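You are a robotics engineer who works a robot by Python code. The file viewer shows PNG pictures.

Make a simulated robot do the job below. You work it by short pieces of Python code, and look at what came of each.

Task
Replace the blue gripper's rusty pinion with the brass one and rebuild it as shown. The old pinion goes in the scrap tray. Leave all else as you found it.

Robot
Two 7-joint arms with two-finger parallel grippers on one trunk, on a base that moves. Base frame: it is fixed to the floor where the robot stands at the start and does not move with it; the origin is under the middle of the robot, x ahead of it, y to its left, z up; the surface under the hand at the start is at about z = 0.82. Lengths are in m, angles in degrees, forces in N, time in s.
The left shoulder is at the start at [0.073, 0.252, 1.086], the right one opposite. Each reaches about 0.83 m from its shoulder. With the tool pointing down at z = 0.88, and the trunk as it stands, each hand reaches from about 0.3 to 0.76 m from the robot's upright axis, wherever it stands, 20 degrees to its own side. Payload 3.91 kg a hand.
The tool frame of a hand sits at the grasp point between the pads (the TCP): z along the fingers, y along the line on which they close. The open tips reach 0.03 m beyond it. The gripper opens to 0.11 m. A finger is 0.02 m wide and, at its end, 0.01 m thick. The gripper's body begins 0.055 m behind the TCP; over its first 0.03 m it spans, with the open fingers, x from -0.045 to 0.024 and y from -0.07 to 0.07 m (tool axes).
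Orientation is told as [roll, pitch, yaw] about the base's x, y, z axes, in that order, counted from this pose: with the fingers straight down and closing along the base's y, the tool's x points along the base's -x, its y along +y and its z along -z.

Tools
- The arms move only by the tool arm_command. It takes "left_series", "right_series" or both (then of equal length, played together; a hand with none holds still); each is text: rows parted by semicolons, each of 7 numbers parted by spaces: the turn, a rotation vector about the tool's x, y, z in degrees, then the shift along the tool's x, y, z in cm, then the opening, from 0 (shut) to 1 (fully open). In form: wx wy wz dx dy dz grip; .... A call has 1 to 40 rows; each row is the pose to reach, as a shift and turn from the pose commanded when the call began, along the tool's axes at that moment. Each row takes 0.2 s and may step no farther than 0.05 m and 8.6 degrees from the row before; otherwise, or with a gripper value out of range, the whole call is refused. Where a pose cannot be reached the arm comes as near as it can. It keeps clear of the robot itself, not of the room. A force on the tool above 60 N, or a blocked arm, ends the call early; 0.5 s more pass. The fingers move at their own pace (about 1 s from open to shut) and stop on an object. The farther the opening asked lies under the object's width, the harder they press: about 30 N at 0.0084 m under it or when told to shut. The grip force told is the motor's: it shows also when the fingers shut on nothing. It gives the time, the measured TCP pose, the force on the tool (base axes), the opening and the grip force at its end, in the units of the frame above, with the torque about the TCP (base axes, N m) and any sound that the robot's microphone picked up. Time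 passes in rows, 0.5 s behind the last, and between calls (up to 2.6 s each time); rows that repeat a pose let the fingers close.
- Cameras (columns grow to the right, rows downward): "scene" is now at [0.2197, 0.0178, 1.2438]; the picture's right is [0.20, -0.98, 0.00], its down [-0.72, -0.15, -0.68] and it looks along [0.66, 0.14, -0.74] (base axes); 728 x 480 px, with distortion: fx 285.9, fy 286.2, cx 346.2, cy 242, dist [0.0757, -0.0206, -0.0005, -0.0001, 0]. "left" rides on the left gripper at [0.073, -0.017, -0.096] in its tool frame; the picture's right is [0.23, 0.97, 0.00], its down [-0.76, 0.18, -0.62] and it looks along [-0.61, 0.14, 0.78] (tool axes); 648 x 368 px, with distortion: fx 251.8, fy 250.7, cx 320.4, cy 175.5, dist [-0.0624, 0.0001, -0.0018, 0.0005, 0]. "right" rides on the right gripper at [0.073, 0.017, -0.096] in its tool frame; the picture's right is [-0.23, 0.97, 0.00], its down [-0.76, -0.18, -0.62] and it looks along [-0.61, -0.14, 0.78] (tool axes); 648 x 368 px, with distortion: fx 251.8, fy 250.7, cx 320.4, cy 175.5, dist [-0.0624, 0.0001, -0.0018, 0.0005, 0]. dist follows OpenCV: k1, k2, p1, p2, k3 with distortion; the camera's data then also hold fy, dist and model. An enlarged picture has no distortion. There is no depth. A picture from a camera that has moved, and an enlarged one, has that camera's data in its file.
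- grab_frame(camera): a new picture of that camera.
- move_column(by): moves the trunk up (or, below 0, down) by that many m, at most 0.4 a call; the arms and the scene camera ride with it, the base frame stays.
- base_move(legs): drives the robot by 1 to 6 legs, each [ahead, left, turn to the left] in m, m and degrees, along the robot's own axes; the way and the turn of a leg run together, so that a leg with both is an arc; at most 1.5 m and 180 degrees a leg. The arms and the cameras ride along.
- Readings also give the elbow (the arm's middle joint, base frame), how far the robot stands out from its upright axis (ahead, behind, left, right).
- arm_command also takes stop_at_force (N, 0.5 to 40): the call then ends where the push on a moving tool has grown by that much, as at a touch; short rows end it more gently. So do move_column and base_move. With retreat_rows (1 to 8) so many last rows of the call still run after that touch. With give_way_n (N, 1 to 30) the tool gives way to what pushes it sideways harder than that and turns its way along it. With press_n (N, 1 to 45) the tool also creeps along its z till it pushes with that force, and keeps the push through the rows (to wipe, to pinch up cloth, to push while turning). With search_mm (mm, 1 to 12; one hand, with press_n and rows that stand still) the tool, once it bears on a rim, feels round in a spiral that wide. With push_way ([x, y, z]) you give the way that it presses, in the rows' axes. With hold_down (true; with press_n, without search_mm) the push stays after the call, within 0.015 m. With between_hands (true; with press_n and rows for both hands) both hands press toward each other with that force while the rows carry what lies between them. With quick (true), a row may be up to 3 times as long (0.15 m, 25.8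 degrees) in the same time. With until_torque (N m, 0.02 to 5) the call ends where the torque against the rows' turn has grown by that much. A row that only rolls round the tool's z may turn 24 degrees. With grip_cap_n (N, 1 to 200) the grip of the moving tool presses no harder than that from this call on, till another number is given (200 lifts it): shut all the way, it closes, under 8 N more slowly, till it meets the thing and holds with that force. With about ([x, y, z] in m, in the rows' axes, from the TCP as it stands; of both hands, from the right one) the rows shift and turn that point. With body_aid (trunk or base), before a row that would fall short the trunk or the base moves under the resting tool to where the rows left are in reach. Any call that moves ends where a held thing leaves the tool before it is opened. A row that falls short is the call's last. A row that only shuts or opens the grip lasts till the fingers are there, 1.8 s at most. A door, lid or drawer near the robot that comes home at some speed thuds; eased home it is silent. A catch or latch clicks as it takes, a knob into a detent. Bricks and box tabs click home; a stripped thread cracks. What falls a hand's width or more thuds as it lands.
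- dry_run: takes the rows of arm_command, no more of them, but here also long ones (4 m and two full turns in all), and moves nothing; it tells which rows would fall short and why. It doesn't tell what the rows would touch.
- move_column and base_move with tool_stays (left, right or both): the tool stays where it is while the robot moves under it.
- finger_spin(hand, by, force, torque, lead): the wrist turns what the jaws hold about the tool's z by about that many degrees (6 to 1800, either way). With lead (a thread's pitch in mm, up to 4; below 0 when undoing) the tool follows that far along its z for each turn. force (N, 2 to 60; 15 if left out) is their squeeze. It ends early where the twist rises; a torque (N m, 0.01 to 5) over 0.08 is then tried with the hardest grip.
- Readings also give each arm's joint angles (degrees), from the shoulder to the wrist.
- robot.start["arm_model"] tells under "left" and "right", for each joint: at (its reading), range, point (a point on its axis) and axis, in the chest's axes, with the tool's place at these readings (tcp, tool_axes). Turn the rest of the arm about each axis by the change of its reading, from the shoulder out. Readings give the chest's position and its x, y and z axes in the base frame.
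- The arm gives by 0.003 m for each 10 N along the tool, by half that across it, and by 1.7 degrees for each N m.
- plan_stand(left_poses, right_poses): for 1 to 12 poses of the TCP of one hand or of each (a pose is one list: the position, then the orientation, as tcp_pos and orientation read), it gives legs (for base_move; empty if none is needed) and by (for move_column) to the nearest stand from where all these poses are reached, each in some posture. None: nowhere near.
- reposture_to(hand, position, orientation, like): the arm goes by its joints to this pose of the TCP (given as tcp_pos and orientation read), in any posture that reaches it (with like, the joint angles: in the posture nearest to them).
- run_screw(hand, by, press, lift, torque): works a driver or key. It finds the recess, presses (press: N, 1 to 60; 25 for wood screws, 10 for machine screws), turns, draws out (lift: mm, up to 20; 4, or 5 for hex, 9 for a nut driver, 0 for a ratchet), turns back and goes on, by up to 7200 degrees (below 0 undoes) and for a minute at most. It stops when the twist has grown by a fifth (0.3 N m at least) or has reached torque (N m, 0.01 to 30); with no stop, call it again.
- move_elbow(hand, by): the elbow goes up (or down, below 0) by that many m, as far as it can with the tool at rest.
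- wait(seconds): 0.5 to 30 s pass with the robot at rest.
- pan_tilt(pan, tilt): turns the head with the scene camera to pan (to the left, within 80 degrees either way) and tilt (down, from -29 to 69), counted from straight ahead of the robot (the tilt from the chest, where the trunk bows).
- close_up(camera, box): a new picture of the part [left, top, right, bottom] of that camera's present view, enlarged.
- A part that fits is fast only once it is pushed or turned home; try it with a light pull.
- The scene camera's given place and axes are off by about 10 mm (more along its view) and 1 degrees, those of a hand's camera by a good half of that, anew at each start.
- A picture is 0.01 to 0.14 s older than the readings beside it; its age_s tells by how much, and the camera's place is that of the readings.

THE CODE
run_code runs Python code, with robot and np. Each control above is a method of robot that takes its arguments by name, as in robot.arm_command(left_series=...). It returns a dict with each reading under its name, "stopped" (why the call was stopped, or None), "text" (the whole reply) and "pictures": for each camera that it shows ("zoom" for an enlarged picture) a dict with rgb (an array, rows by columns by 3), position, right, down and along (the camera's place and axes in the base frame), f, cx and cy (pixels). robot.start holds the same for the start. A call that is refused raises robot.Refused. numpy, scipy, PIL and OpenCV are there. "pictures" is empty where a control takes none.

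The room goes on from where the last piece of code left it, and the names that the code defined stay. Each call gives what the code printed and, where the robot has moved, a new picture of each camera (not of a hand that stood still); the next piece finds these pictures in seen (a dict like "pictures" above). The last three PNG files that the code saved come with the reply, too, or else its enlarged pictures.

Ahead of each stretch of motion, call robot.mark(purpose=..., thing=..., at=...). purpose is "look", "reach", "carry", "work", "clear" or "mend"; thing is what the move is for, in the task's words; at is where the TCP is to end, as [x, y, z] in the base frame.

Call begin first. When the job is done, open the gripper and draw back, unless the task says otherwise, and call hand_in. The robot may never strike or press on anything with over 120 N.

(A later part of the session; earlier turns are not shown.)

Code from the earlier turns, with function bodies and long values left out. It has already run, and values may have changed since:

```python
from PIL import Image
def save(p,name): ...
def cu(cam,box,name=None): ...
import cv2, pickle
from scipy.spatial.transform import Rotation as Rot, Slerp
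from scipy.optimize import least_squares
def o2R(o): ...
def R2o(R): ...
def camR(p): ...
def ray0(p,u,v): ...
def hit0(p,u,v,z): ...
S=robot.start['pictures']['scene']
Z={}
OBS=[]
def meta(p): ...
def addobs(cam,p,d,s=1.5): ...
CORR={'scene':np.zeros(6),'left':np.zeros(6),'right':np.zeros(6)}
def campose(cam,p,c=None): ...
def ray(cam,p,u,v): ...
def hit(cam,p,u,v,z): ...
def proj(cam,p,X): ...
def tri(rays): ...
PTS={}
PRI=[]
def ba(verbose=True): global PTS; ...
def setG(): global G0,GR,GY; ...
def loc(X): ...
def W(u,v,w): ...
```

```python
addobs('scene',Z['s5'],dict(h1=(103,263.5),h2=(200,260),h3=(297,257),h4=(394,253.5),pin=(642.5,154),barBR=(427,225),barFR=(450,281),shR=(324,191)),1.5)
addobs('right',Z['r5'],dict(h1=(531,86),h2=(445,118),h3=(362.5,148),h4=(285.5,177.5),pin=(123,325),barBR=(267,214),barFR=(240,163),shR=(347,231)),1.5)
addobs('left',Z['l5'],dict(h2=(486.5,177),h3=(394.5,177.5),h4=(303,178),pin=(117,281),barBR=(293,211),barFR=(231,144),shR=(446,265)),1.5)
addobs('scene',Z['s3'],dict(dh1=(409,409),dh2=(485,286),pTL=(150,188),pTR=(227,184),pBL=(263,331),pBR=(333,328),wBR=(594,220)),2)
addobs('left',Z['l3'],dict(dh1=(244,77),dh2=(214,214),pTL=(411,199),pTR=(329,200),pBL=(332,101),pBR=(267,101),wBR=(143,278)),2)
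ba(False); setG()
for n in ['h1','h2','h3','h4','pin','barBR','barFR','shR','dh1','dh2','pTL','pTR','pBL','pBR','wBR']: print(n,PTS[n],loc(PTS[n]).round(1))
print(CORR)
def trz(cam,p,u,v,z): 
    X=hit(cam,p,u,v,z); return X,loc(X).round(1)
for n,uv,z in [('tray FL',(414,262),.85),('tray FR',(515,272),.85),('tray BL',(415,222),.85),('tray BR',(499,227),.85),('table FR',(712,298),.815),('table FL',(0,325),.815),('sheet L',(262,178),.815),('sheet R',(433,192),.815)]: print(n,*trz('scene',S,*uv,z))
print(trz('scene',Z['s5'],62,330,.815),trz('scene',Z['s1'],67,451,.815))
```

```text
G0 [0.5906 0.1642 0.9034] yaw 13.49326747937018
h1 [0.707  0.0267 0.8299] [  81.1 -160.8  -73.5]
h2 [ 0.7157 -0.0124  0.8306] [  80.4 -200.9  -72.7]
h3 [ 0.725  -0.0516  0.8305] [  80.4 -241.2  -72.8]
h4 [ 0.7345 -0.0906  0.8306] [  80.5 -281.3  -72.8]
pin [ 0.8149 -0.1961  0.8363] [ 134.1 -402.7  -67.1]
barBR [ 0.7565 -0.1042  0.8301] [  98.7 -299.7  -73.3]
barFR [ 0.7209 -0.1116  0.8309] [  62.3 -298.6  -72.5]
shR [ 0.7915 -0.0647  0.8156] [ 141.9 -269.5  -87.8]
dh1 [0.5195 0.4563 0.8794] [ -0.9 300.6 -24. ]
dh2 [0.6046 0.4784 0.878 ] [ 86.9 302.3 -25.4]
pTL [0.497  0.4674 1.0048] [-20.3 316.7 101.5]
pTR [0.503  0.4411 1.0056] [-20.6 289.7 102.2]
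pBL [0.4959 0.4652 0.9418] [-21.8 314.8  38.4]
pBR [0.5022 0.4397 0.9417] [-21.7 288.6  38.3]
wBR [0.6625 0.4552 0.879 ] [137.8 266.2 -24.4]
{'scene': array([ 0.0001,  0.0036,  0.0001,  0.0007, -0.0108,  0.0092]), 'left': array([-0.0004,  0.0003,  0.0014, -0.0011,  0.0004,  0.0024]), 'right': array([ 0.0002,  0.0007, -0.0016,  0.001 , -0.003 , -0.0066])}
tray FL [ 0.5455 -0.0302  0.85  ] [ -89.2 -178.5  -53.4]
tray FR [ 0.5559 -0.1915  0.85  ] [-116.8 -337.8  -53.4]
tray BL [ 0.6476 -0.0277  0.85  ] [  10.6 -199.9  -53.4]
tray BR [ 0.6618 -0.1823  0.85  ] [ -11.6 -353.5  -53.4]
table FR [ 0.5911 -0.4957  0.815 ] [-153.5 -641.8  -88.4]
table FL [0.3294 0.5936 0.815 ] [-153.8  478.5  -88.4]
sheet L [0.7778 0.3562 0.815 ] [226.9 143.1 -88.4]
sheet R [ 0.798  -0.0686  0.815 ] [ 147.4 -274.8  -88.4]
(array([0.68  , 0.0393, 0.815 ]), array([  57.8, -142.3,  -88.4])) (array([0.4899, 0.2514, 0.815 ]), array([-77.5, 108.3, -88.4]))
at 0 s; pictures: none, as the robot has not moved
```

```python
AM=robot.start['arm_model']
def fk(hand,q,chest=None):
    m=AM[hand]; R=np.eye(3); t=np.zeros(3); pts=[]
    for i in range(7):
        a=np.array(m['axis'][i]); a/=np.linalg.norm(a); p=np.array(m['point'][i]); pts.append(R@p+t)
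        Ri=Rot.from_rotvec(a*np.radians(q[i]-m['at'][i])).as_matrix()
        t=t+R@(p-Ri@p); R=R@Ri
    cp,cR=chest
    return cp+cR@(R@np.array(m['tcp'])+t), cR@R@np.array(m['tool_axes']).T, [cp+cR@x for x in pts]
def chest_of(r): return np.array(r['chest position']),np.array(r['chest axes']).T
ch=chest_of(robot.start)
for h in ['left','right']:
    p,R,pts=fk(h,robot.start[h+'_joint angles'],ch); print(p,R2o(R),pts[1],pts[3],pts[5])
def ik(hand,pos,R,chest,q0,wm=0.002):
    rg=np.array(AM[hand]['range']); mid=rg.mean(1); hw=(rg[:,1]-rg[:,0])/2
    def f(q):
        p,Rq,_=fk(hand,q,chest)
        return np.concatenate([(p-pos)*100,Rot.from_matrix(Rq@R.T).as_rotvec()*30,wm*100*((q-mid)/hw)**4])
    s=least_squares(f,np.clip(q0,rg[:,0]+.1,rg[:,1]-.1),bounds=(rg[:,0],rg[:,1]),x_scale=30)
    p,Rq,pts=fk(hand,s.x,chest)
    return s.x,np.linalg.norm(p-pos),np.degrees(Rot.from_matrix(Rq@R.T).magnitude()),pts[3]
Lp={'drv-90':([.52,.456,1.0],-76.5),'drv-90up':([.52,.456,1.09],-76.5),'drv+90':([.52,.456,1.0],103.5),'drv0':([.52,.456,1.09],13.5),'scR':([.606,.098,1.10],-76.5),'scL':([.575,.23,1.10],-76.5),'h2':([.716,-.012,1.0],-76.5),'h2up':([.716,-.012,1.08],-76.5),'cap':([.56,.184,1.02],13.5),'park':([.44,.31,.84],13.5),'park2':([.66,.37,.84],13.5)}
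Rp={'pin':([.815,-.196,.85],13.5),'ctr':([.59,.164,.92],13.5),'ctrup':([.59,.164,1.0],13.5),'ctr90':([.59,.164,.99],103.5),'cov':([.66,-.33,.84],103.5),'tray':([.6,-.1,.86],13.5)}
for dx in [.13,.16]:
    c=(ch[0]+[dx,0,0],ch[1]); print('dx',dx)
    for h,PP in [('left',Lp),('right',Rp)]:
        for n,(p,y) in PP.items():
            q0=np.array(robot.start[h+'_joint angles'])
            q,e,a,el=ik(h,np.array(p),o2R([0,0,y]),c,q0); print(h,n,q.round(0),round(e*1000,1),round(a,1),el.round(2))
print(robot.plan_stand(left_poses=[list(p)+[0,0,y] for p,y in Lp.values()],right_poses=[list(p)+[0,0,y] for p,y in Rp.values()]))
```

```text
[0.4754 0.3318 1.0742] [ 0.0089 -0.0415  0.1181] [0.0732 0.2513 1.0853] [0.2702 0.5178 1.1278] [0.4753 0.3317 1.2642]
[ 0.5354 -0.0934  1.0729] [-0.0051 -0.0223  0.0322] [ 0.0732 -0.2527  1.0853] [ 0.3936 -0.3347  1.1328] [ 0.5353 -0.0933  1.2629]
dx 0.13
left drv-90 [ 125.   86.  -76.  116.   99. -107.  -46.] 0.0 0.0 [0.25 0.58 1.1 ]
left drv-90up [ 166.   80. -106.  108.  107. -115.  -45.] 0.1 0.0 [0.27 0.57 1.14]
left drv+90 [ 126.   86.  -76.  116.   99. -107.  134.] 0.0 0.0 [0.25 0.58 1.1 ]
left drv0 [ 166.   80. -106.  108.  107. -115.   45.] 0.1 0.0 [0.27 0.57 1.14]
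left scR [148.  26. -90.  95. 116. -99.  -6.] 0.0 0.0 [0.48 0.37 1.23]
left scL [ 150.   48.  -90.  108.  116. -104.  -14.] 0.0 0.0 [0.42 0.48 1.2 ]
left h2 [136.   2. -96.  59. 106. -93. -19.] 0.0 0.0 [0.53 0.23 1.17]
left h2up [143.  -2. -96.  50. 111. -99. -24.] 0.0 0.0 [0.51 0.21 1.21]
left cap [141.  45. -92. 117. 109. -95.  86.] 0.0 0.0 [0.44 0.47 1.17]
left park [ 97.  80. -79. 144.  78. -86.  78.] 4.2 0.5 [0.29 0.57 1.06]
left park2 [116.  60. -92.  95.  87. -83.  49.] 0.0 0.0 [0.4  0.52 1.07]
right pin [ 118.   16.  -95.   44.  -88.   84. -165.] 0.0 0.0 [ 0.53 -0.31  1.07]
right ctr [ 128.  -16.  -95.   66.  -81.   87. -112.] 0.0 0.0 [ 0.51 -0.13  1.12]
right ctrup [ 138.  -16.  -93.   63.  -72.   91. -115.] 0.0 0.0 [ 0.5  -0.13  1.18]
right ctr90 [ 128.  -10.  -82.   89.  -90.   95. -172.] 67.7 14.7 [ 0.52 -0.17  1.13]
right cov [ 148.   37. -147.  125. -121.   51. -172.] 107.0 26.0 [ 0.46 -0.44  1.19]
right tray [ 124.   30. -100.  108.  -90.   81. -116.] 0.0 0.0 [ 0.51 -0.39  1.1 ]
dx 0.16
left drv-90 [ 44. 116. -11. 121. 114. -81. -53.] 0.0 0.0 [0.23 0.55 1.23]
left drv-90up [ 170.   84. -108.  114.  108. -115.  -43.] 11.7 1.3 [0.28 0.58 1.13]
left drv+90 [ 43. 118. -11. 121. 115. -79. 126.] 0.0 0.0 [0.23 0.55 1.24]
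left drv0 [ 170.   84. -108.  114.  108. -115.   47.] 11.7 1.3 [0.28 0.58 1.13]
left scR [148.  28. -88. 101. 117. -99.  -1.] 0.0 0.0 [0.51 0.38 1.23]
left scL [ 150.   51.  -88.  114.  118. -105.   -9.] 0.0 0.0 [0.44 0.49 1.2 ]
left h2 [136.   5. -96.  70. 106. -92. -12.] 0.0 0.0 [0.56 0.25 1.17]
left h2up [144.   3. -94.  62. 112. -98. -17.] 0.0 0.0 [0.54 0.24 1.22]
left cap [141.  47. -90. 124. 110. -95.  91.] 0.0 0.0 [0.47 0.48 1.17]
left park [ 72.  80. -53. 144.  79. -90.  75.] 24.5 2.9 [0.3  0.58 1.04]
left park2 [115.  64. -92. 103.  86. -84.  52.] 0.0 0.0 [0.4  0.54 1.07]
right pin [ 119.   23.  -96.   59.  -88.   83. -157.] 0.0 0.0 [ 0.55 -0.35  1.07]
right ctr [ 129.  -14.  -95.   73.  -81.   86. -106.] 0.0 0.0 [ 0.55 -0.14  1.13]
right ctrup [ 139.  -15.  -92.   70.  -71.   90. -109.] 0.0 0.0 [ 0.53 -0.14  1.18]
right ctr90 [ 126.  -11.  -79.   90.  -90.   98. -172.] 55.9 11.9 [ 0.55 -0.16  1.12]
right cov [ 149.   38. -147.  129. -120.   53. -172.] 104.6 23.9 [ 0.48 -0.44  1.19]
right tray [ 124.   31. -100.  114.  -91.   81. -110.] 0.0 0.0 [ 0.53 -0.4   1.1 ]
{'stopped': None, 'text': 'legs: [[0.3, -0.075, 0.0], [0.0, 0.0, 15.0]]\nby: 0.1', 'legs': [[0.3, -0.075, 0.0], [0.0, 0.0, 15.0]], 'by': 0.1, 'pictures': {}}
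at 0 s; pictures: scene
```

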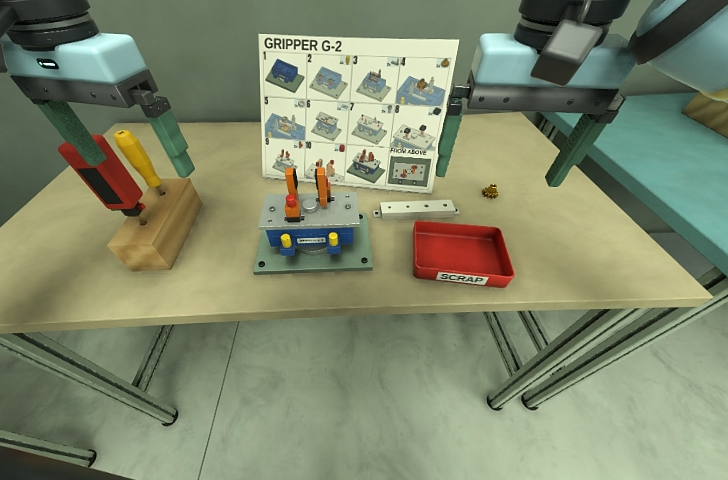

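```python
def show(r,hands=('left','right')):
    print('t',r['time_s'],'stopped:',r['stopped'])
    for h in hands:
        if h+'_tcp_pos' in r: print(h,r[h+'_tcp_pos'],loc(r[h+'_tcp_pos']).round(1),r[h+'_orientation'],'F',r[h+'_wrist_force'],'T',r[h+'_ft_torque'],'w',r[h+'_grip_width'],r[h+'_finger_force'],'q',r[h+'_joint angles'])
Z['sf1']=cu('scene',[20,70,220,200]); Z['sf2']=cu('scene',[425,80,635,200])
Z['lf0']=cu('left',[150,80,480,240]); Z['rf0']=cu('right',[160,90,500,250])
robot.mark(purpose='reach',thing='blue gripper',at=[0.6055,0.334,1.075])
r=robot.base_move(legs=[[0.13,0,0]]); print(r['text'])
```

```text
time_s: 1.6
left_tcp_pos: [0.6081, 0.3332, 1.075]
left_orientation: [0.0, 0.1, 0.3]
left_wrist_force: [0.1, 0.2, 0.0]
left_ft_torque: [-0.02, 0.03, 0.0]
left_grip_width: 0.1101
left_finger_force: 0.1
left_joint angles: [130.1, 57.8, -70.7, 102.6, 101.7, -115.2, 48.4]
left_elbow: [0.4027, 0.5208, 1.1297]
right_tcp_pos: [0.6683, -0.0921, 1.0731]
right_orientation: [0.1, 0.0, 0.1]
right_wrist_force: [-0.3, 0.5, 0.0]
right_ft_torque: [0.01, 0.0, 0.02]
right_grip_width: 0.1101
right_finger_force: 0.2
right_joint angles: [127.2, 19.0, -67.9, 82.8, -86.6, 114.7, -114.3]
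right_elbow: [0.5279, -0.3322, 1.1309]
trunk travel left (down, up): [-0.35, 0.164]
robot x, y, heading: [0.1313, -0.0024, 0.2]
stands out: [0.585, 0.306, 0.593, 0.411]
chest position: [0.1893, 0.0009, 1.0959]
chest axes: [[0.859, 0.0014, -0.5119], [-0.0017, 1.0, 0.0], [0.5119, 0.0008, 0.859]]
head pan, tilt: [11.5, 47.4]
at 2 s; pictures: scene, right, left, 032_zoom.png, 033_zoom.png, 034_zoom.png
```

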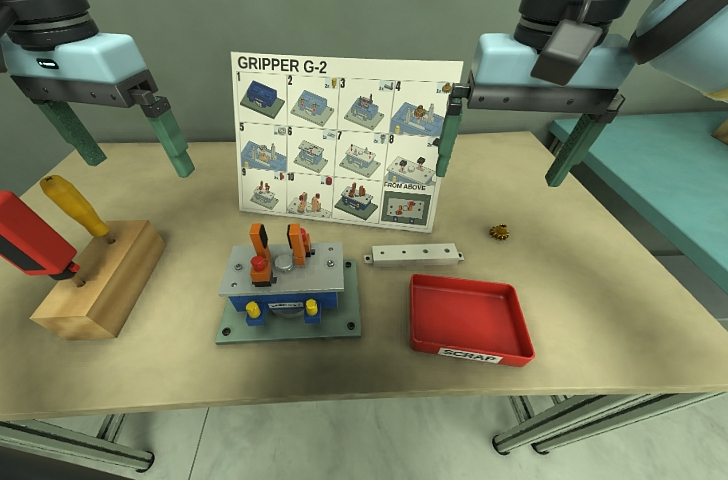

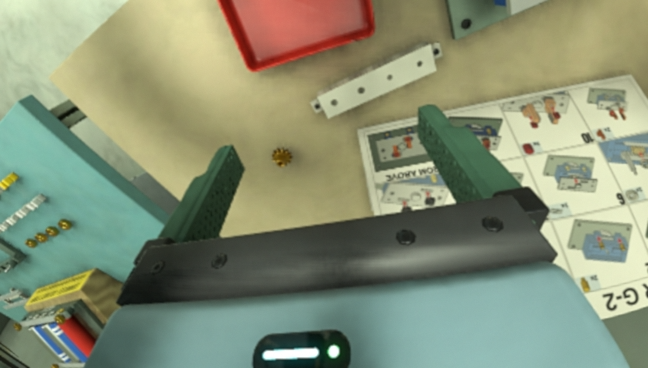

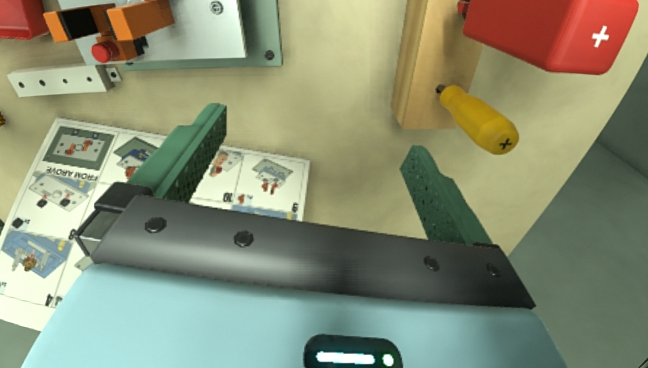

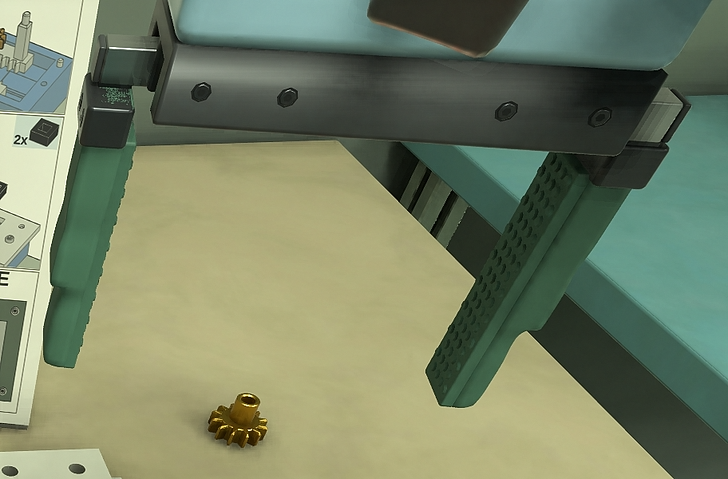

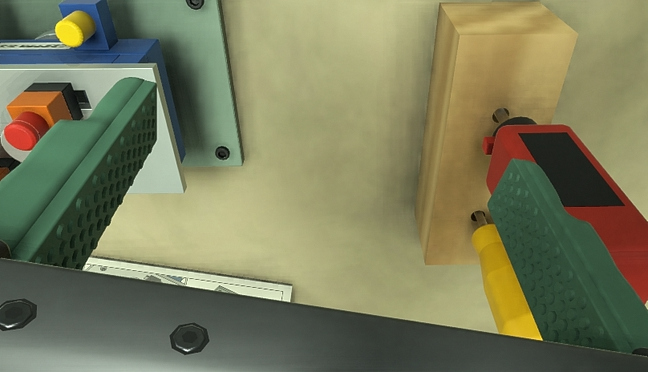

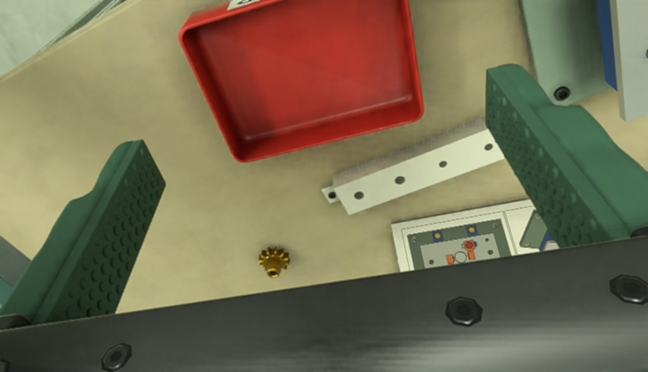

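```python
Z['s6']=cu('scene',[210,218,370,348],'a.png')
Z['l6']=cu('left',[0,0,290,130],'b.png')
Z['r6']=cu('right',[260,0,500,175],'c.png')
print(seen['scene']['position'],Z['s6']['position'],seen['left']['position'],Z['l6']['position'])
```

```text
[0.3531 0.0182 1.2436] [0.3531 0.0182 1.2436] [0.536  0.3168 1.1692] [0.536  0.3168 1.1692]
at 2 s; pictures: a.png, b.png, c.png
```

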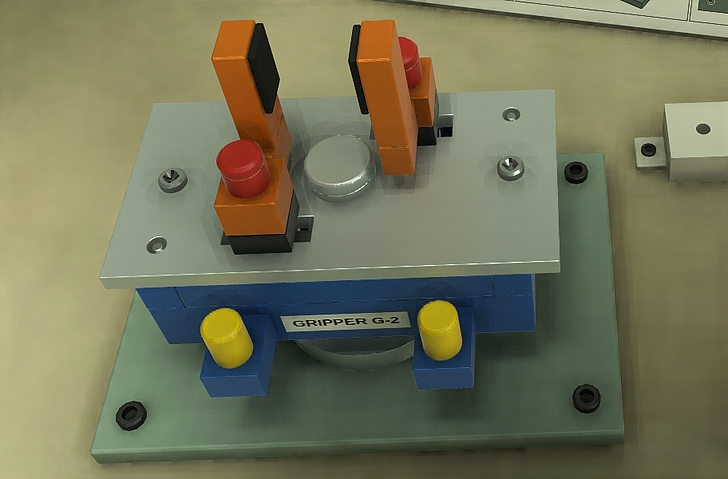

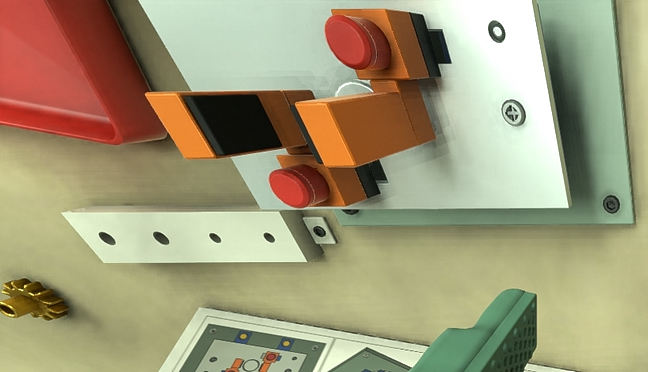

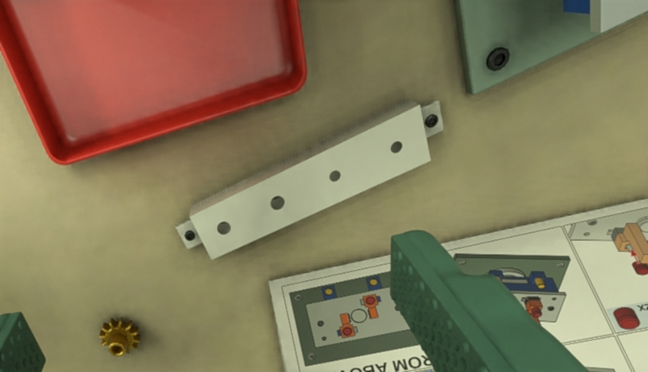

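```python
NOM={}
for h in ['left','right']:
    out=[]
    for rr,p in [(robot.start,robot.start['pictures'][h]),(r,seen[h])]:
        Rt=o2R(rr[h+'_orientation']); t=Rt.T@(np.array(p['position'])-rr[h+'_tcp_pos']); Rc=Rt.T@camR(p); out.append((t,Rc)); print(h,t,Rc.T.round(4).tolist())
    NOM[h]=(np.mean([o[0] for o in out],0),Rot.from_matrix([o[1] for o in out]).mean().as_matrix())
Z['lfa']=cu('left',[190,90,270,170],'a.png'); Z['lfb']=cu('left',[380,130,460,210],'b.png')
Z['rfa']=cu('right',[190,130,270,200]); Z['rfb']=cu('right',[395,90,475,170])
Image.fromarray(np.vstack([Z['rfa']['rgb'],Z['rfb']['rgb']]).astype(np.uint8)).save('c.png')
print([Z[k]['rgb'].shape for k in ['lfa','lfb','rfa','rfb']])
```

```text
left [ 0.0731 -0.0178 -0.0959] [[0.2258, 0.9742, 0.0001], [-0.7629, 0.1769, -0.6218], [-0.6058, 0.1404, 0.7832]]
left [ 0.0723 -0.016  -0.0941] [[0.2246, 0.9745, -0.0002], [-0.7622, 0.1755, -0.6231], [-0.6072, 0.1401, 0.7821]]
right [ 0.0722  0.0148 -0.0939] [[-0.2284, 0.9736, 0.0023], [-0.7627, -0.1775, -0.622], [-0.6051, -0.1438, 0.783]]
right [ 0.0732  0.0162 -0.0957] [[-0.2275, 0.9738, 0.002], [-0.7606, -0.1764, -0.6248], [-0.6081, -0.1436, 0.7808]]
[(372, 648, 3), (372, 648, 3), (372, 648, 3), (372, 648, 3)]
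at 2 s; pictures: a.png, b.png, c.png
```

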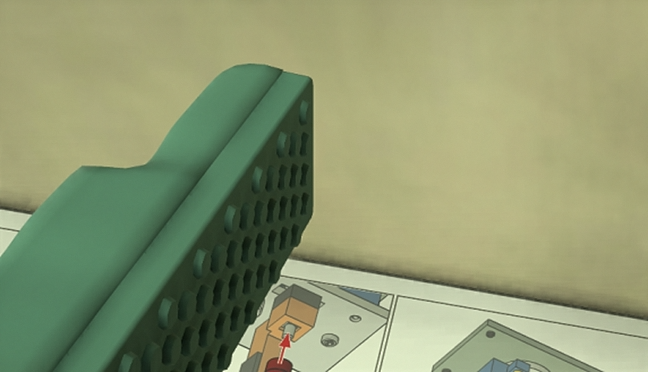

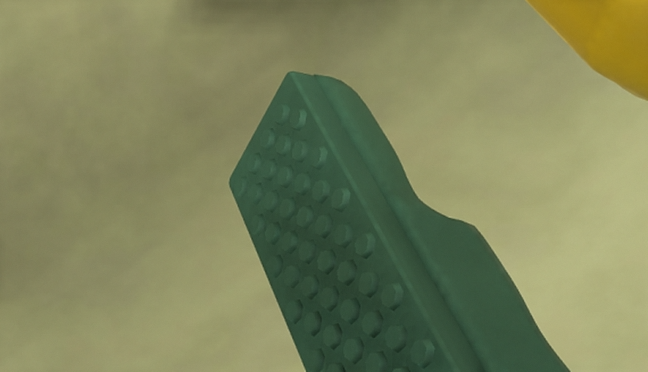

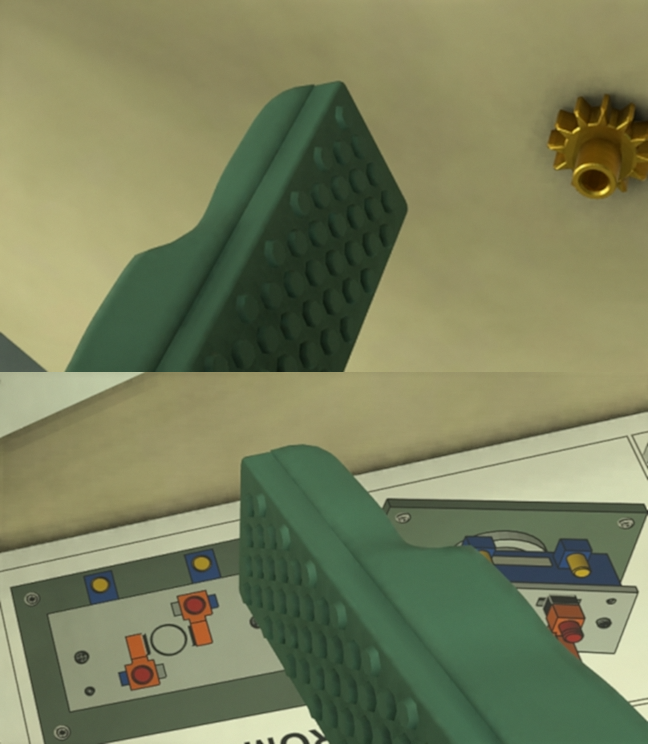

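```python
from scipy.sparse import lil_matrix
def orth(M):
    u,s,vt=np.linalg.svd(M); return u@vt
NOM={'left':(np.array([.073,-.017,-.096]),orth(np.array([[.2268,.974,0],[-.762,.1774,-.6228],[-.6066,.1413,.7824]]).T)),
     'right':(np.array([.073,.017,-.096]),orth(np.array([[-.2268,.974,0],[-.762,-.1774,-.6228],[-.6066,-.1413,.7824]]).T))}
addobs('scene',Z['s6'],dict(cFL=(100,277),cFR=(560,260),cBR=(555,89),cBL=(153,103),scL=(172,177),scR=(510.5,165),dFL=(156,245),dBR=(511,115),bFL=(130,413),bFR=(586.5,396),bBR=(576,171),yL=(220,325),yR=(437,316),cap1=(238,158),h1=(703,129),j1tFL=(215,208),j1tFR=(284,205),f1FL=(213,58),f1FR=(251,57),f2FL=(358,57),f2FR=(397,56)),1.5)
addobs('left',Z['l6'],dict(cBL=(567,207),cBR=(260,208),scL=(512,112.5),dFL=(497,31),bBL=(611,204),cap1=(347,41),cap2=(291,188),h1=(269,238),h2=(215,238),h3=(160.5,238.5),h4=(107,238.5),barBR=(104,263),barFR=(61,211),pin=(9,309),shR=(201,308),f2FR=(145,92),f2BR=(184,158)),1.5)
addobs('right',Z['r6'],dict(bBR=(497,59),h1=(396.5,147),h2=(335,176),h3=(277.5,203),h4=(223.5,228),barBR=(212,259),barFR=(189,214),pin=(117,351),shR=(270,280)),1.5)
addobs('left',Z['l1'],dict(bBL=(555,288)))
# fingertip observations: (cam, meta, sx, sy, opening, u, v)
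FOBS=[('left',meta(Z['lfa']),1,-1,.1101,314,78),('left',meta(Z['lfa']),-1,-1,.1101,313,216),('left',meta(Z['lfb']),1,1,.1101,290,70),('left',meta(Z['lfb']),-1,1,.1101,229,183),
      ('right',meta(Z['rfa']),1,-1,.1101,342,80),('right',meta(Z['rfa']),-1,-1,.1101,408,209),('right',meta(Z['rfb']),1,1,.1101,241,85),('right',meta(Z['rfb']),-1,1,.1101,240,223)]
VC={}  # per-view corrections
FP=np.array([.010,0.,.030])
def vkey(cam,p): return (cam,)+tuple(np.round(p['position'],4))+tuple(np.round(p['along'],4))
def campose(cam,p,c=None):
    c=CORR[cam]; R=camR(p); o=np.array(p['position'])
    v=VC.get(vkey(cam,p))
    if v is not None: o=o+R@v[:3]; R=R@Rot.from_rotvec(v[3:]).as_matrix()
    return R@Rot.from_rotvec(c[3:]).as_matrix(), o+R@c[:3]
def ba(verbose=True,pr_names=()):
    global FP,SD
    from collections import Counter
    cnt=Counter(o[2] for o in OBS)
    free=[n for n in cnt if cnt[n]>=2]
    ob=[o for o in OBS if o[2] in free]
    X0=[PTS[n] if n in PTS else tri([ray(o[0],o[1],o[3],o[4]) for o in ob if o[2]==n]) for n in free]
    cams=['scene','left','right']; views=list(dict.fromkeys(vkey(o[0],o[1]) for o in ob))
    Rn=np.array([camR(o[1]) for o in ob]); On=np.array([o[1]['position'] for o in ob])
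    xn=np.array([ray0(o[1],o[3],o[4])[:2] for o in ob]); w=np.array([o[1]['f']/o[5] for o in ob]); ci=np.array([cams.index(o[0]) for o in ob])
    vi=np.array([views.index(vkey(o[0],o[1])) for o in ob]); pi=np.array([free.index(o[2]) for o in ob]); nv=len(views); a=21+6*nv
    fx=np.array([ray0(o[1],o[5],o[6])[:2] for o in FOBS]); fw=np.array([o[1]['f']/4. for o in FOBS]); fc=np.array([cams.index(o[0]) for o in FOBS])
    fs=np.array([[o[2],o[3],o[4]] for o in FOBS]); ft=np.array([NOM[o[0]][0] for o in FOBS]); fR=np.array([NOM[o[0]][1] for o in FOBS])
    def f(x):
        C=x[:18].reshape(3,6); fp=x[18:21]; V=x[21:a].reshape(-1,6); XX=x[a:].reshape(-1,3)
        y=np.einsum('nji,nj->ni',Rn,XX[pi]-On)-V[vi,:3]
        y=np.einsum('nji,nj->ni',Rot.from_rotvec(V[:,3:]).as_matrix()[vi],y)-C[ci,:3]
        dR=Rot.from_rotvec(C[:,3:]).as_matrix()
        y=np.einsum('nji,nj->ni',dR[ci],y)
        res=((y[:,:2]/y[:,2:]-xn)*w[:,None]).ravel()
        T=np.stack([fs[:,0]*fp[0],fs[:,1]*(fs[:,2]/2+fp[1]),np.full(len(fs),fp[2])],1)
        y=np.einsum('nji,nj->ni',dR[fc],np.einsum('nji,nj->ni',fR,T-ft)-C[fc,:3])
        rf=((y[:,:2]/y[:,2:]-fx)*fw[:,None]).ravel()
        pr=[C[0,:3]/np.array([.007,.007,.012]),C[0,3:]/np.radians(.8),C[1:,:3].ravel()/.004,C[1:,3:].ravel()/np.radians(.5),V[:,:3].ravel()/.0007,V[:,3:].ravel()/np.radians(.08),(fp-[.01,0,.03])/[.001,.0007,.0007]]
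        P=dict(zip(free,XX))
        for g in PRI: pr.append(np.atleast_1d(g(P)))
        return np.concatenate([res,rf]+pr)
    x0=np.concatenate([CORR[c] for c in cams]+[FP]+[VC.get(v,np.zeros(6)) for v in views]+X0)
    s=least_squares(f,x0,loss='soft_l1',f_scale=2.,x_scale=.01,max_nfev=30)
    x=s.x
    for i,c in enumerate(cams): CORR[c]=x[6*i:6*i+6].copy()
    FP=x[18:21].copy()
    for i,v in enumerate(views): VC[v]=x[21+6*i:27+6*i].copy()
    PTS.update(dict(zip(free,x[a:].reshape(-1,3))))
    rr=f(x); res=rr[:2*len(ob)].reshape(-1,2)
    sd=np.sqrt(np.diag(np.linalg.pinv(s.jac.T@s.jac)))
    if verbose:
        print('rms',np.sqrt((res**2).mean()),'finger',rr[2*len(ob):2*len(ob)+2*len(FOBS)].round(1),FP*1000)
        for i,c in enumerate(cams): print(c,(CORR[c][:3]*1000).round(2),np.degrees(CORR[c][3:]).round(2),'sd',(sd[6*i:6*i+3]*1000).round(1),np.degrees(sd[6*i+3:6*i+6]).round(2))
        for o,e in zip(ob,res):
            if np.abs(e).max()>2.5: print('  bad',o[0],o[2],o[3],o[4],e*o[5])
    setG()
    for n in pr_names:
        i=free.index(n); print(n,PTS[n],loc(PTS[n]).round(1),(sd[a+3*i:a+3+3*i]*1000).round(1))
ba(pr_names=['cap1','cap2','scL','scR','dFL','dBR','h1','h2','pin','dh1','cFL','bFL','shR'])
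```

```text
rms 0.5315795514891034 finger [-0.3 -0.2  0.   0.2  0.2 -0.   0.1  0.1 -0.1  0.   0.1 -0.   0.1  0.2 -0.2 -0.2] [ 9.574  -0.4886 30.1686]
scene [ 0.81  2.47 -3.4 ] [-0.03 -0.64  0.49] sd [1.4 1.8 1.8] [0.23 0.16 0.14]
left [-0.83  0.9  -2.46] [0.03 0.1  0.06] sd [0.5 0.8 1.8] [0.23 0.16 0.14]
right [-2.01  0.97 -3.89] [ 0.09 -0.04 -0.36] sd [0.7 0.8 1.8] [0.24 0.21 0.13]
  bad scene j1tFR 284 205 [-5.7339 -1.5452]
G0 [0.5886 0.1635 0.9062] yaw 13.557957512243533
cap1 [0.5579 0.1831 0.9514] [-25.2  26.3  45.2] [1.1 0.6 2. ]
cap2 [0.6195 0.1444 0.9508] [ 25.6 -25.8  44.6] [1.3 0.7 2.1]
scL [0.5728 0.2296 0.9093] [ 0.2 68.   3.1] [1.3 0.7 2.1]
scR [0.6039 0.0977 0.91  ] [ -0.5 -67.6   3.8] [1.3 0.7 2.1]
dFL [0.5433 0.2228 0.9061] [-30.1  68.3  -0.1] [1.2 0.7 2.1]
dBR [0.6348 0.1052 0.9048] [ 31.3 -67.5  -1.4] [1.8 0.9 2.5]
h1 [0.7045 0.0262 0.833 ] [  80.6 -160.7  -73.2] [1.7 0.9 2.5]
h2 [ 0.7139 -0.0128  0.8331] [  80.5 -200.8  -73. ] [1.7 0.9 2.4]
pin [ 0.8139 -0.1967  0.8381] [ 134.7 -403.   -68.1] [2.5 1.6 2.9]
dh1 [0.5171 0.4556 0.8821] [ -1.  300.7 -24.1] [2.1 2.4 3.4]
cFL [0.5259 0.237  0.9062] [-43.7  86.1   0. ] [1.2 0.8 2.1]
bFL [0.5071 0.2419 0.8288] [-60.8  95.3 -77.4] [1.3 0.9 2.3]
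shR [ 0.7897 -0.0649  0.818 ] [ 142.  -269.2  -88.2] [2.1 1.1 2.7]
at 2 s; pictures: none, as the robot has not moved
```

```python
CMD={'left':[np.array([.6085,.3332,1.0744]),o2R([0,0,.15]),1.0],'right':[np.array([.6683,-.0921,1.0735]),o2R([0,0,.1]),1.0]}
LOG=[]; LAST=r
def RY(d=0.): return o2R([0,0,GY+d])
def plan(hand,wps,rad=.02,acc=.012):
    # wps: (pos, R or None, grip width m or None, max step per row)
    p0,Ra,g0=CMD[hand]; P=[np.array(p0)];RR=[Ra];Gs=[g0];V=[]
    for p,R,g,v in wps:
        P.append(np.array(p,float));RR.append(RR[-1] if R is None else R);Gs.append(Gs[-1] if g is None else min(1,g/.11));V.append(v)
    L=[max(np.linalg.norm(P[i+1]-P[i]),np.degrees(Rot.from_matrix(RR[i].T@RR[i+1]).magnitude())/8.*V[i],1e-5) for i in range(len(V))]
    S_=np.concatenate([[0],np.cumsum(L)]); s=np.linspace(0,S_[-1],2000); ds=s[1]-s[0]
    def lin(t): return np.stack([np.interp(t,S_,np.array(P)[:,k]) for k in range(3)],-1)
    def pos(t):
        for i in range(1,len(P)-1):
            q=min(rad,L[i-1]/2,L[i]/2)
            if abs(t-S_[i])<q:
                k=(t-S_[i]+q)/(2*q); return (1-k)**2*lin(S_[i]-q)+2*k*(1-k)*P[i]+k*k*lin(S_[i]+q)
        return lin(t)
    v=np.array(V)[np.clip(np.searchsorted(S_,s,side='right')-1,0,len(V)-1)].astype(float); v[0]=v[-1]=min(.002,min(V))
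    for i in range(1,len(s)): v[i]=min(v[i],np.sqrt(v[i-1]**2+2*acc*ds))
    for i in range(len(s)-2,-1,-1): v[i]=min(v[i],np.sqrt(v[i+1]**2+2*acc*ds))
    T=np.concatenate([[0],np.cumsum(ds/((v[1:]+v[:-1])/2))]); n=max(1,int(np.ceil(T[-1])))
    ts=np.clip(np.interp(np.linspace(0,T[-1],n+1)[1:],T,s),0,S_[-1]); sl=Slerp(S_,Rot.from_matrix(np.array(RR)))
    return [(pos(t),sl(t).as_matrix(),float(np.interp(t,S_,Gs))) for t in ts]
def rows(hand,poses):
    p0,Ra,_=CMD[hand]
    return '; '.join(' '.join('%.4f'%x for x in list(np.degrees(Rot.from_matrix(Ra.T@R).as_rotvec()))+list(Ra.T@(p-p0)*100)+[g]) for p,R,g in poses)
def run(quiet=False,**kw):
    global LAST
    ps={h:kw.pop(h) for h in ['left','right'] if h in kw}
    n=max(len(v) for v in ps.values())
    for h in ps: ps[h]=ps[h]+[ps[h][-1]]*(n-len(ps[h]))
    r=robot.arm_command(**{h+'_series':rows(h,v) for h,v in ps.items()},**kw); LAST=r
    for h,v in ps.items():
        CMD[h]=[v[-1][0].copy(),v[-1][1].copy(),v[-1][2]]
        if r['stopped'] or 'press_n' in kw or 'give_way_n' in kw: print('RESYNC',r['text'][:600]); sync(h,r)
        e=np.array(r[h+'_tcp_pos'])-CMD[h][0]; ea=np.degrees(Rot.from_matrix(o2R(r[h+'_orientation'])@CMD[h][1].T).as_rotvec())
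        LOG.append((h,CMD[h][0].copy(),e,ea,np.array(r[h+'_wrist_force']),r))
        if not quiet: print(h,'n',n,'cmd',loc(CMD[h][0]).round(1),'err',(e@GR*1000).round(1),ea.round(1),'F',(np.array(r[h+'_wrist_force'])@GR).round(1),'T',(np.array(r[h+'_ft_torque'])@GR).round(2),'w',r[h+'_grip_width'],r[h+'_finger_force'])
    extra=[l for l in r['text'].split('\n') if not any(l.startswith(k) for k in ['time_s','left_','right_','trunk','robot x','stands','chest','head'])]
    if extra: print('  >>',extra)
    return r
def sync(h,r):
    R=o2R(r[h+'_orientation']); F=R.T@np.array(r[h+'_wrist_force'])
    CMD[h][0]=np.array(r[h+'_tcp_pos'])-R@(F*[.00015,.00015,.0003]); 
    if np.degrees(Rot.from_matrix(R@CMD[h][1].T).magnitude())>1.0: CMD[h][1]=R
def go(hand,wps,hold=0,rad=.02,**kw):
    ps=plan(hand,wps,rad); ps+= [ps[-1]]*hold
    return run(**{hand:ps},**kw)
def grip(hand,w,**kw):
    p,R,g=CMD[hand]; return run(**{hand:[(p,R,w/.11)]},**kw)
robot.mark(purpose='reach',thing='front red cap',at=list(W(-25,26,63)))
r=go('left',[(W(-25,26,125),RY(),.036,.03)])
Z['l7']=cu('left',[150,30,490,230],'a.png')
```

```text
left n 8 cmd [-25.  26. 125.] err [0.1 0.5 0.5] [ 0.  -0.1  0.1] F [-0.3  0.2  0.2] T [ 0.02 -0.03 -0.03] w 0.0358 0.0
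  >> ["left joints allow a turn about the tool's z of: [260.0, -90.0]"]
at 4 s; pictures: scene, left, a.png
```

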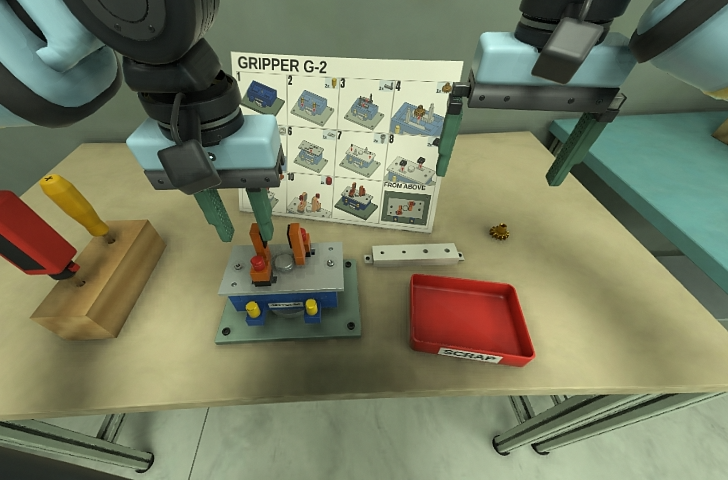

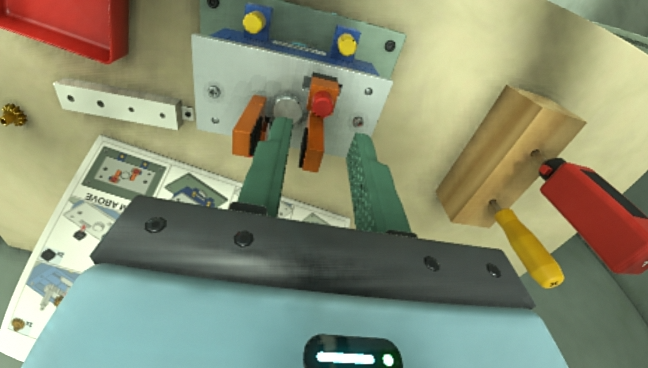

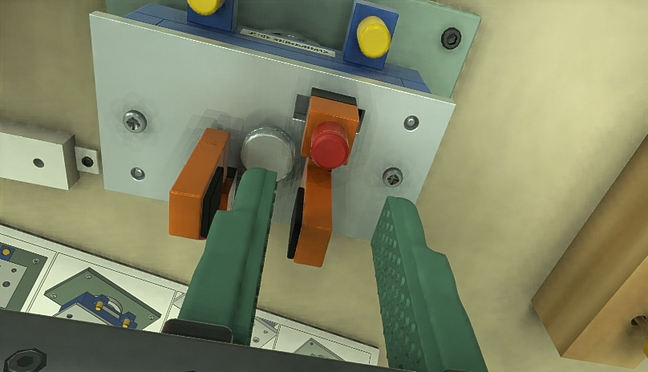

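```python
from PIL import ImageDraw
SZ={'scene':(728,480),'left':(648,368),'right':(648,368)}
def zoomat(cam,X,k=6.):
    base=BASEPIC(cam); u,v=proj(cam,base,X); w,h=SZ[cam]; bw,bh=w/k/2,h/k/2
    u=np.clip(u,bw,w-bw); v=np.clip(v,bh,h-bh)
    return cu(cam,[int(u-bw),int(v-bh),int(u+bw),int(v+bh)])
_bp={}
def BASEPIC(cam):
    key=(cam,LAST['time_s'])
    if key not in _bp: _bp[key]=robot.grab_frame(camera=cam)['pictures'][cam]
    return _bp[key]
PK={}
def peek(cam,items,name='a.png',half=60,k=6.,cols=4,sc=2):
    # crops centred on predicted points; ticks every 10 px of the zoom picture
    tiles=[]
    if not isinstance(items,dict): items={n:PTS[n] for n in items}
    for n,X in items.items():
        p=zoomat(cam,X,k); u,v=proj(cam,p,X); PK[(cam,n)]=(meta(p),u,v)
        M=np.array([[sc,0,(half-u)*sc],[0,sc,(half-v)*sc]],float)
        t=Image.fromarray(cv2.warpAffine(np.asarray(p['rgb']).astype(np.uint8),M,(2*half*sc,2*half*sc),flags=cv2.INTER_CUBIC)); d=ImageDraw.Draw(t); c=half*sc
        for j in range(-half//10,half//10+1):
            d.point([(c+j*10*sc,c),(c,c+j*10*sc)],fill=(255,0,255)); d.ellipse([c+j*10*sc-1,c-1,c+j*10*sc+1,c+1],fill=(255,0,255)); d.ellipse([c-1,c+j*10*sc-1,c+1,c+j*10*sc+1],fill=(255,0,255))
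        d.ellipse([c-2,c-2,c+2,c+2],fill=(0,255,0)); d.text((3,3),n,fill=(255,255,0)); tiles.append(t)
    s=2*half*sc; cols=min(cols,len(tiles)); im=Image.new('RGB',(cols*s,((len(tiles)-1)//cols+1)*s))
    for i,t in enumerate(tiles): im.paste(t,(i%cols*s,i//cols*s))
    im.save(name); PK[cam]=(list(items),half,sc,cols)
def mosaic_uv(cam,n,x,y):
    names,half,sc,cols=PK[cam]; i=names.index(n); s=2*half*sc; p,u,v=PK[(cam,n)]
    return p,u+(x-(i%cols*s+half*sc))/sc, v+(y-(i//cols*s+half*sc))/sc
def addpk(cam,d,s=1.5):
    for n,(x,y) in d.items():
        p,u,v=mosaic_uv(cam,n,x,y); OBS.append((cam,p,n,u,v,s))
peek('left',['cFL','cFR','cBR','scL','scR','dFL','dBR','bFL','cap1','yL','yR','h1','h2','dh1','dh2','pin'])
```

```text
at 4 s; pictures: a.png
```

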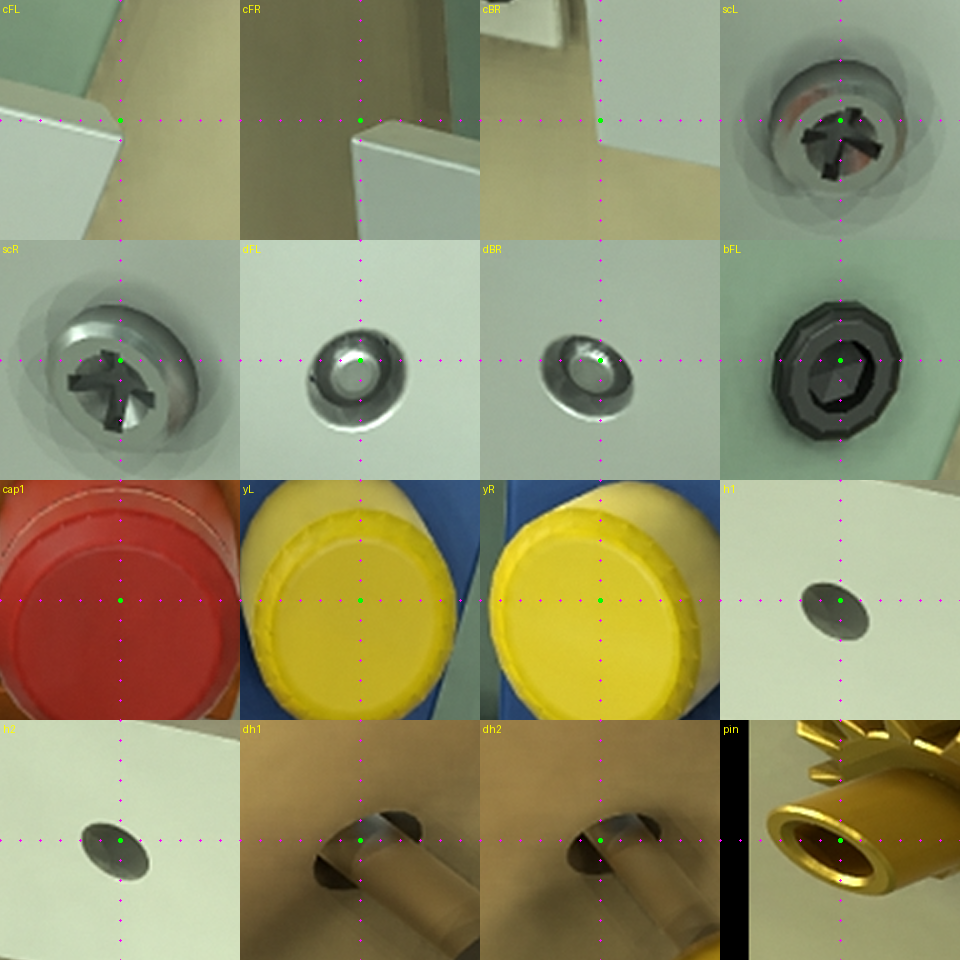

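```python
addpk('left',dict(cFL=(124,140),cFR=(351,140),cBR=(600,144),scL=(841,145),scR=(110,391),dFL=(357,380),dBR=(587,378),bFL=(841,375),cap1=(120,638),yL=(356,625),yR=(589,626),h1=(835,611),h2=(115,851),dh1=(368,850),dh2=(613,843),pin=(828,849)),2)
ba(pr_names=['cap1','cap2','scL','scR','dFL','dBR','h1','h2','pin','dh1','cFL','bFL','shR'])
def handpose(h,p=None):
    p=BASEPIC(h) if p is None else p
    R=camR(p); o=np.array(p['position']); v=VC.get(vkey(h,p))
    if v is not None: o=o+R@v[:3]; R=R@Rot.from_rotvec(v[3:]).as_matrix()
    Rt=R@NOM[h][1].T; return o-Rt@NOM[h][0],Rt
hp,hR=handpose('left'); print(loc(hp),R2o(hR),loc(CMD['left'][0]),R2o(CMD['left'][1]))
```

```text
rms 0.5483520624510095 finger [-0.4 -0.2 -0.1  0.2  0.3  0.2  0.1  0.3 -0.  -0.   0.2 -0.1 -0.   0.1 -0.4 -0.3] [ 9.59   -0.4807 30.16  ]
scene [ 0.57  1.78 -3.53] [ 0.03 -0.63  0.41] sd [1.3 1.8 1.7] [0.22 0.16 0.14]
left [-0.6   0.46 -2.42] [-0.12  0.03 -0.01] sd [0.5 0.7 1.7] [0.2  0.14 0.13]
right [-2.38  0.61 -4.13] [-0.08  0.08 -0.29] sd [0.6 0.8 1.7] [0.23 0.2  0.13]
  bad scene j1tFR 284 205 [-5.8207 -1.4421]
G0 [0.5889 0.1637 0.9073] yaw 13.662797980628012
cap1 [0.5584 0.1835 0.9524] [-25.   26.5  45.1] [1.  0.5 1.8]
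cap2 [0.6198 0.1447 0.9518] [ 25.5 -25.8  44.5] [1.2 0.7 1.9]
scL [0.5732 0.2299 0.9104] [ 0.4 68.   3.1] [1.1 0.7 1.9]
scR [0.6048 0.0979 0.9111] [ -0.2 -67.7   3.8] [1.2 0.6 1.9]
dFL [0.5437 0.2228 0.9071] [-30.   68.1  -0.2] [1.1 0.6 1.9]
dBR [0.6345 0.1051 0.9068] [ 30.5 -67.8  -0.5] [1.3 0.6 2. ]
h1 [0.7049 0.0265 0.8344] [  80.3 -160.7  -72.9] [1.5 0.8 2.2]
h2 [ 0.7142 -0.0125  0.8346] [  80.2 -200.8  -72.6] [1.6 0.8 2.2]
pin [ 0.8139 -0.196   0.8403] [ 133.7 -402.7  -67. ] [2.2 1.5 2.5]
dh1 [0.5167 0.4545 0.8836] [ -1.5 299.6 -23.6] [1.3 1.6 2.3]
cFL [0.5261 0.237  0.9073] [-43.7  86.1  -0. ] [1.  0.7 1.9]
bFL [0.5076 0.2419 0.8298] [-60.5  95.2 -77.4] [1.2 0.8 2. ]
shR [ 0.79   -0.0644  0.8199] [ 141.5 -269.2  -87.4] [1.9 1.  2.4]
[-25.9061  24.7955 123.9228] [-0.0029 -0.0703 13.6421] [-25.3619  25.9161 123.936 ] [ 0.     0.    13.558]
at 4 s; pictures: none, as the robot has not moved
```

```python
TAKE={}
r=go('left',[(W(-24.8,26.8,63.5),RY(),.030,.02)])
Z['l8']=cu('left',[230,80,410,190],'a.png')
r=grip('left',0.)
Z['l9']=cu('left',[230,80,410,190],'b.png')
```

```text
left n 5 cmd [-24.8  26.8  63.5] err [-0.5  1.3 -2.2] [-0.1 -0.  -0.1] F [-0.9  0.3  0.2] T [ 0.01 -0.01 -0.02] w 0.0304 0.1
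  >> ["left joints allow a turn about the tool's z of: [260.0, -80.0]"]
left n 1 cmd [-24.8  26.8  63.5] err [-0.2  1.3 -1.9] [-0.1 -0.1 -0.1] F [ 0.4 -0.3 -0.4] T [-0.01  0.01  0.03] w 0.0213 30.1
  >> ["left joints allow a turn about the tool's z of: [260.0, -80.0]"]
at 6 s; pictures: scene, left, a.png, b.png
```

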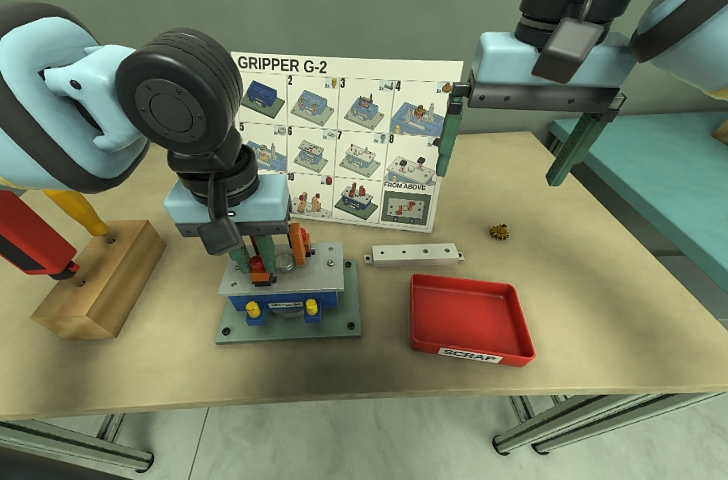

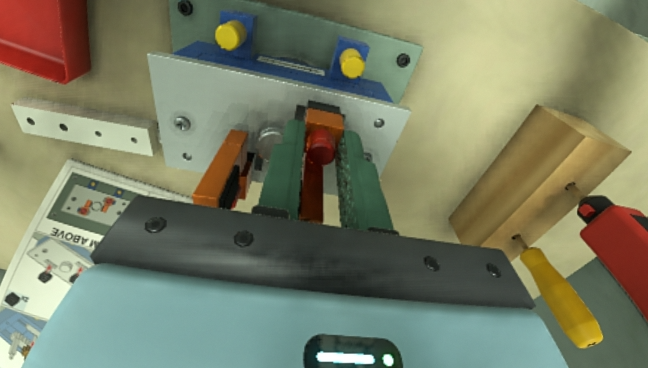

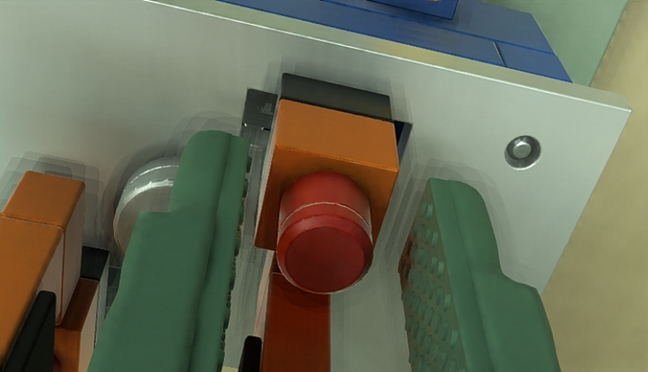

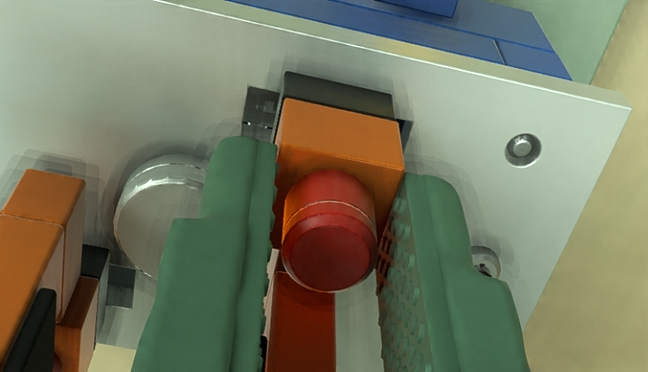

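```python
peek('left',['cFL','cFR','scR','dFL','dBR','bFL','bFR','yL','yR','h1','h2','dh1'])
Z['s9']=cu('scene',[220,235,310,295],'b.png')
p=Z['l9']
def tool_ray(h,p,u,v):
    t,Rc=NOM[h]; c=CORR[h]; d=Rc@Rot.from_rotvec(c[3:]).as_matrix()@ray0(p,u,v); return t+Rc@c[:3],d/np.linalg.norm(d)
def tool_hit(h,p,u,v,ax,val):
    o,d=tool_ray(h,p,u,v); return (o+d*(val-o[ax])/d[ax])*1000
print(tool_hit('left',p,277,143,0,.0096),tool_hit('left',p,405,173,0,.0096))
print(tool_hit('left',Z['l8'],251,137,0,.0096),tool_hit('left',Z['l8'],430,178,0,.0096))
print(LAST['chest position'],LAST['trunk travel left (down, up)'])
```

```text
[  9.6    -11.1975  30.7118] [ 9.6    11.1703 29.6442]
[  9.6    -15.6492  30.8906] [ 9.6    15.6586 29.7468]
[0.1887, -0.001, 1.0949] [-0.35, 0.164]
at 6 s; pictures: a.png, b.png
```

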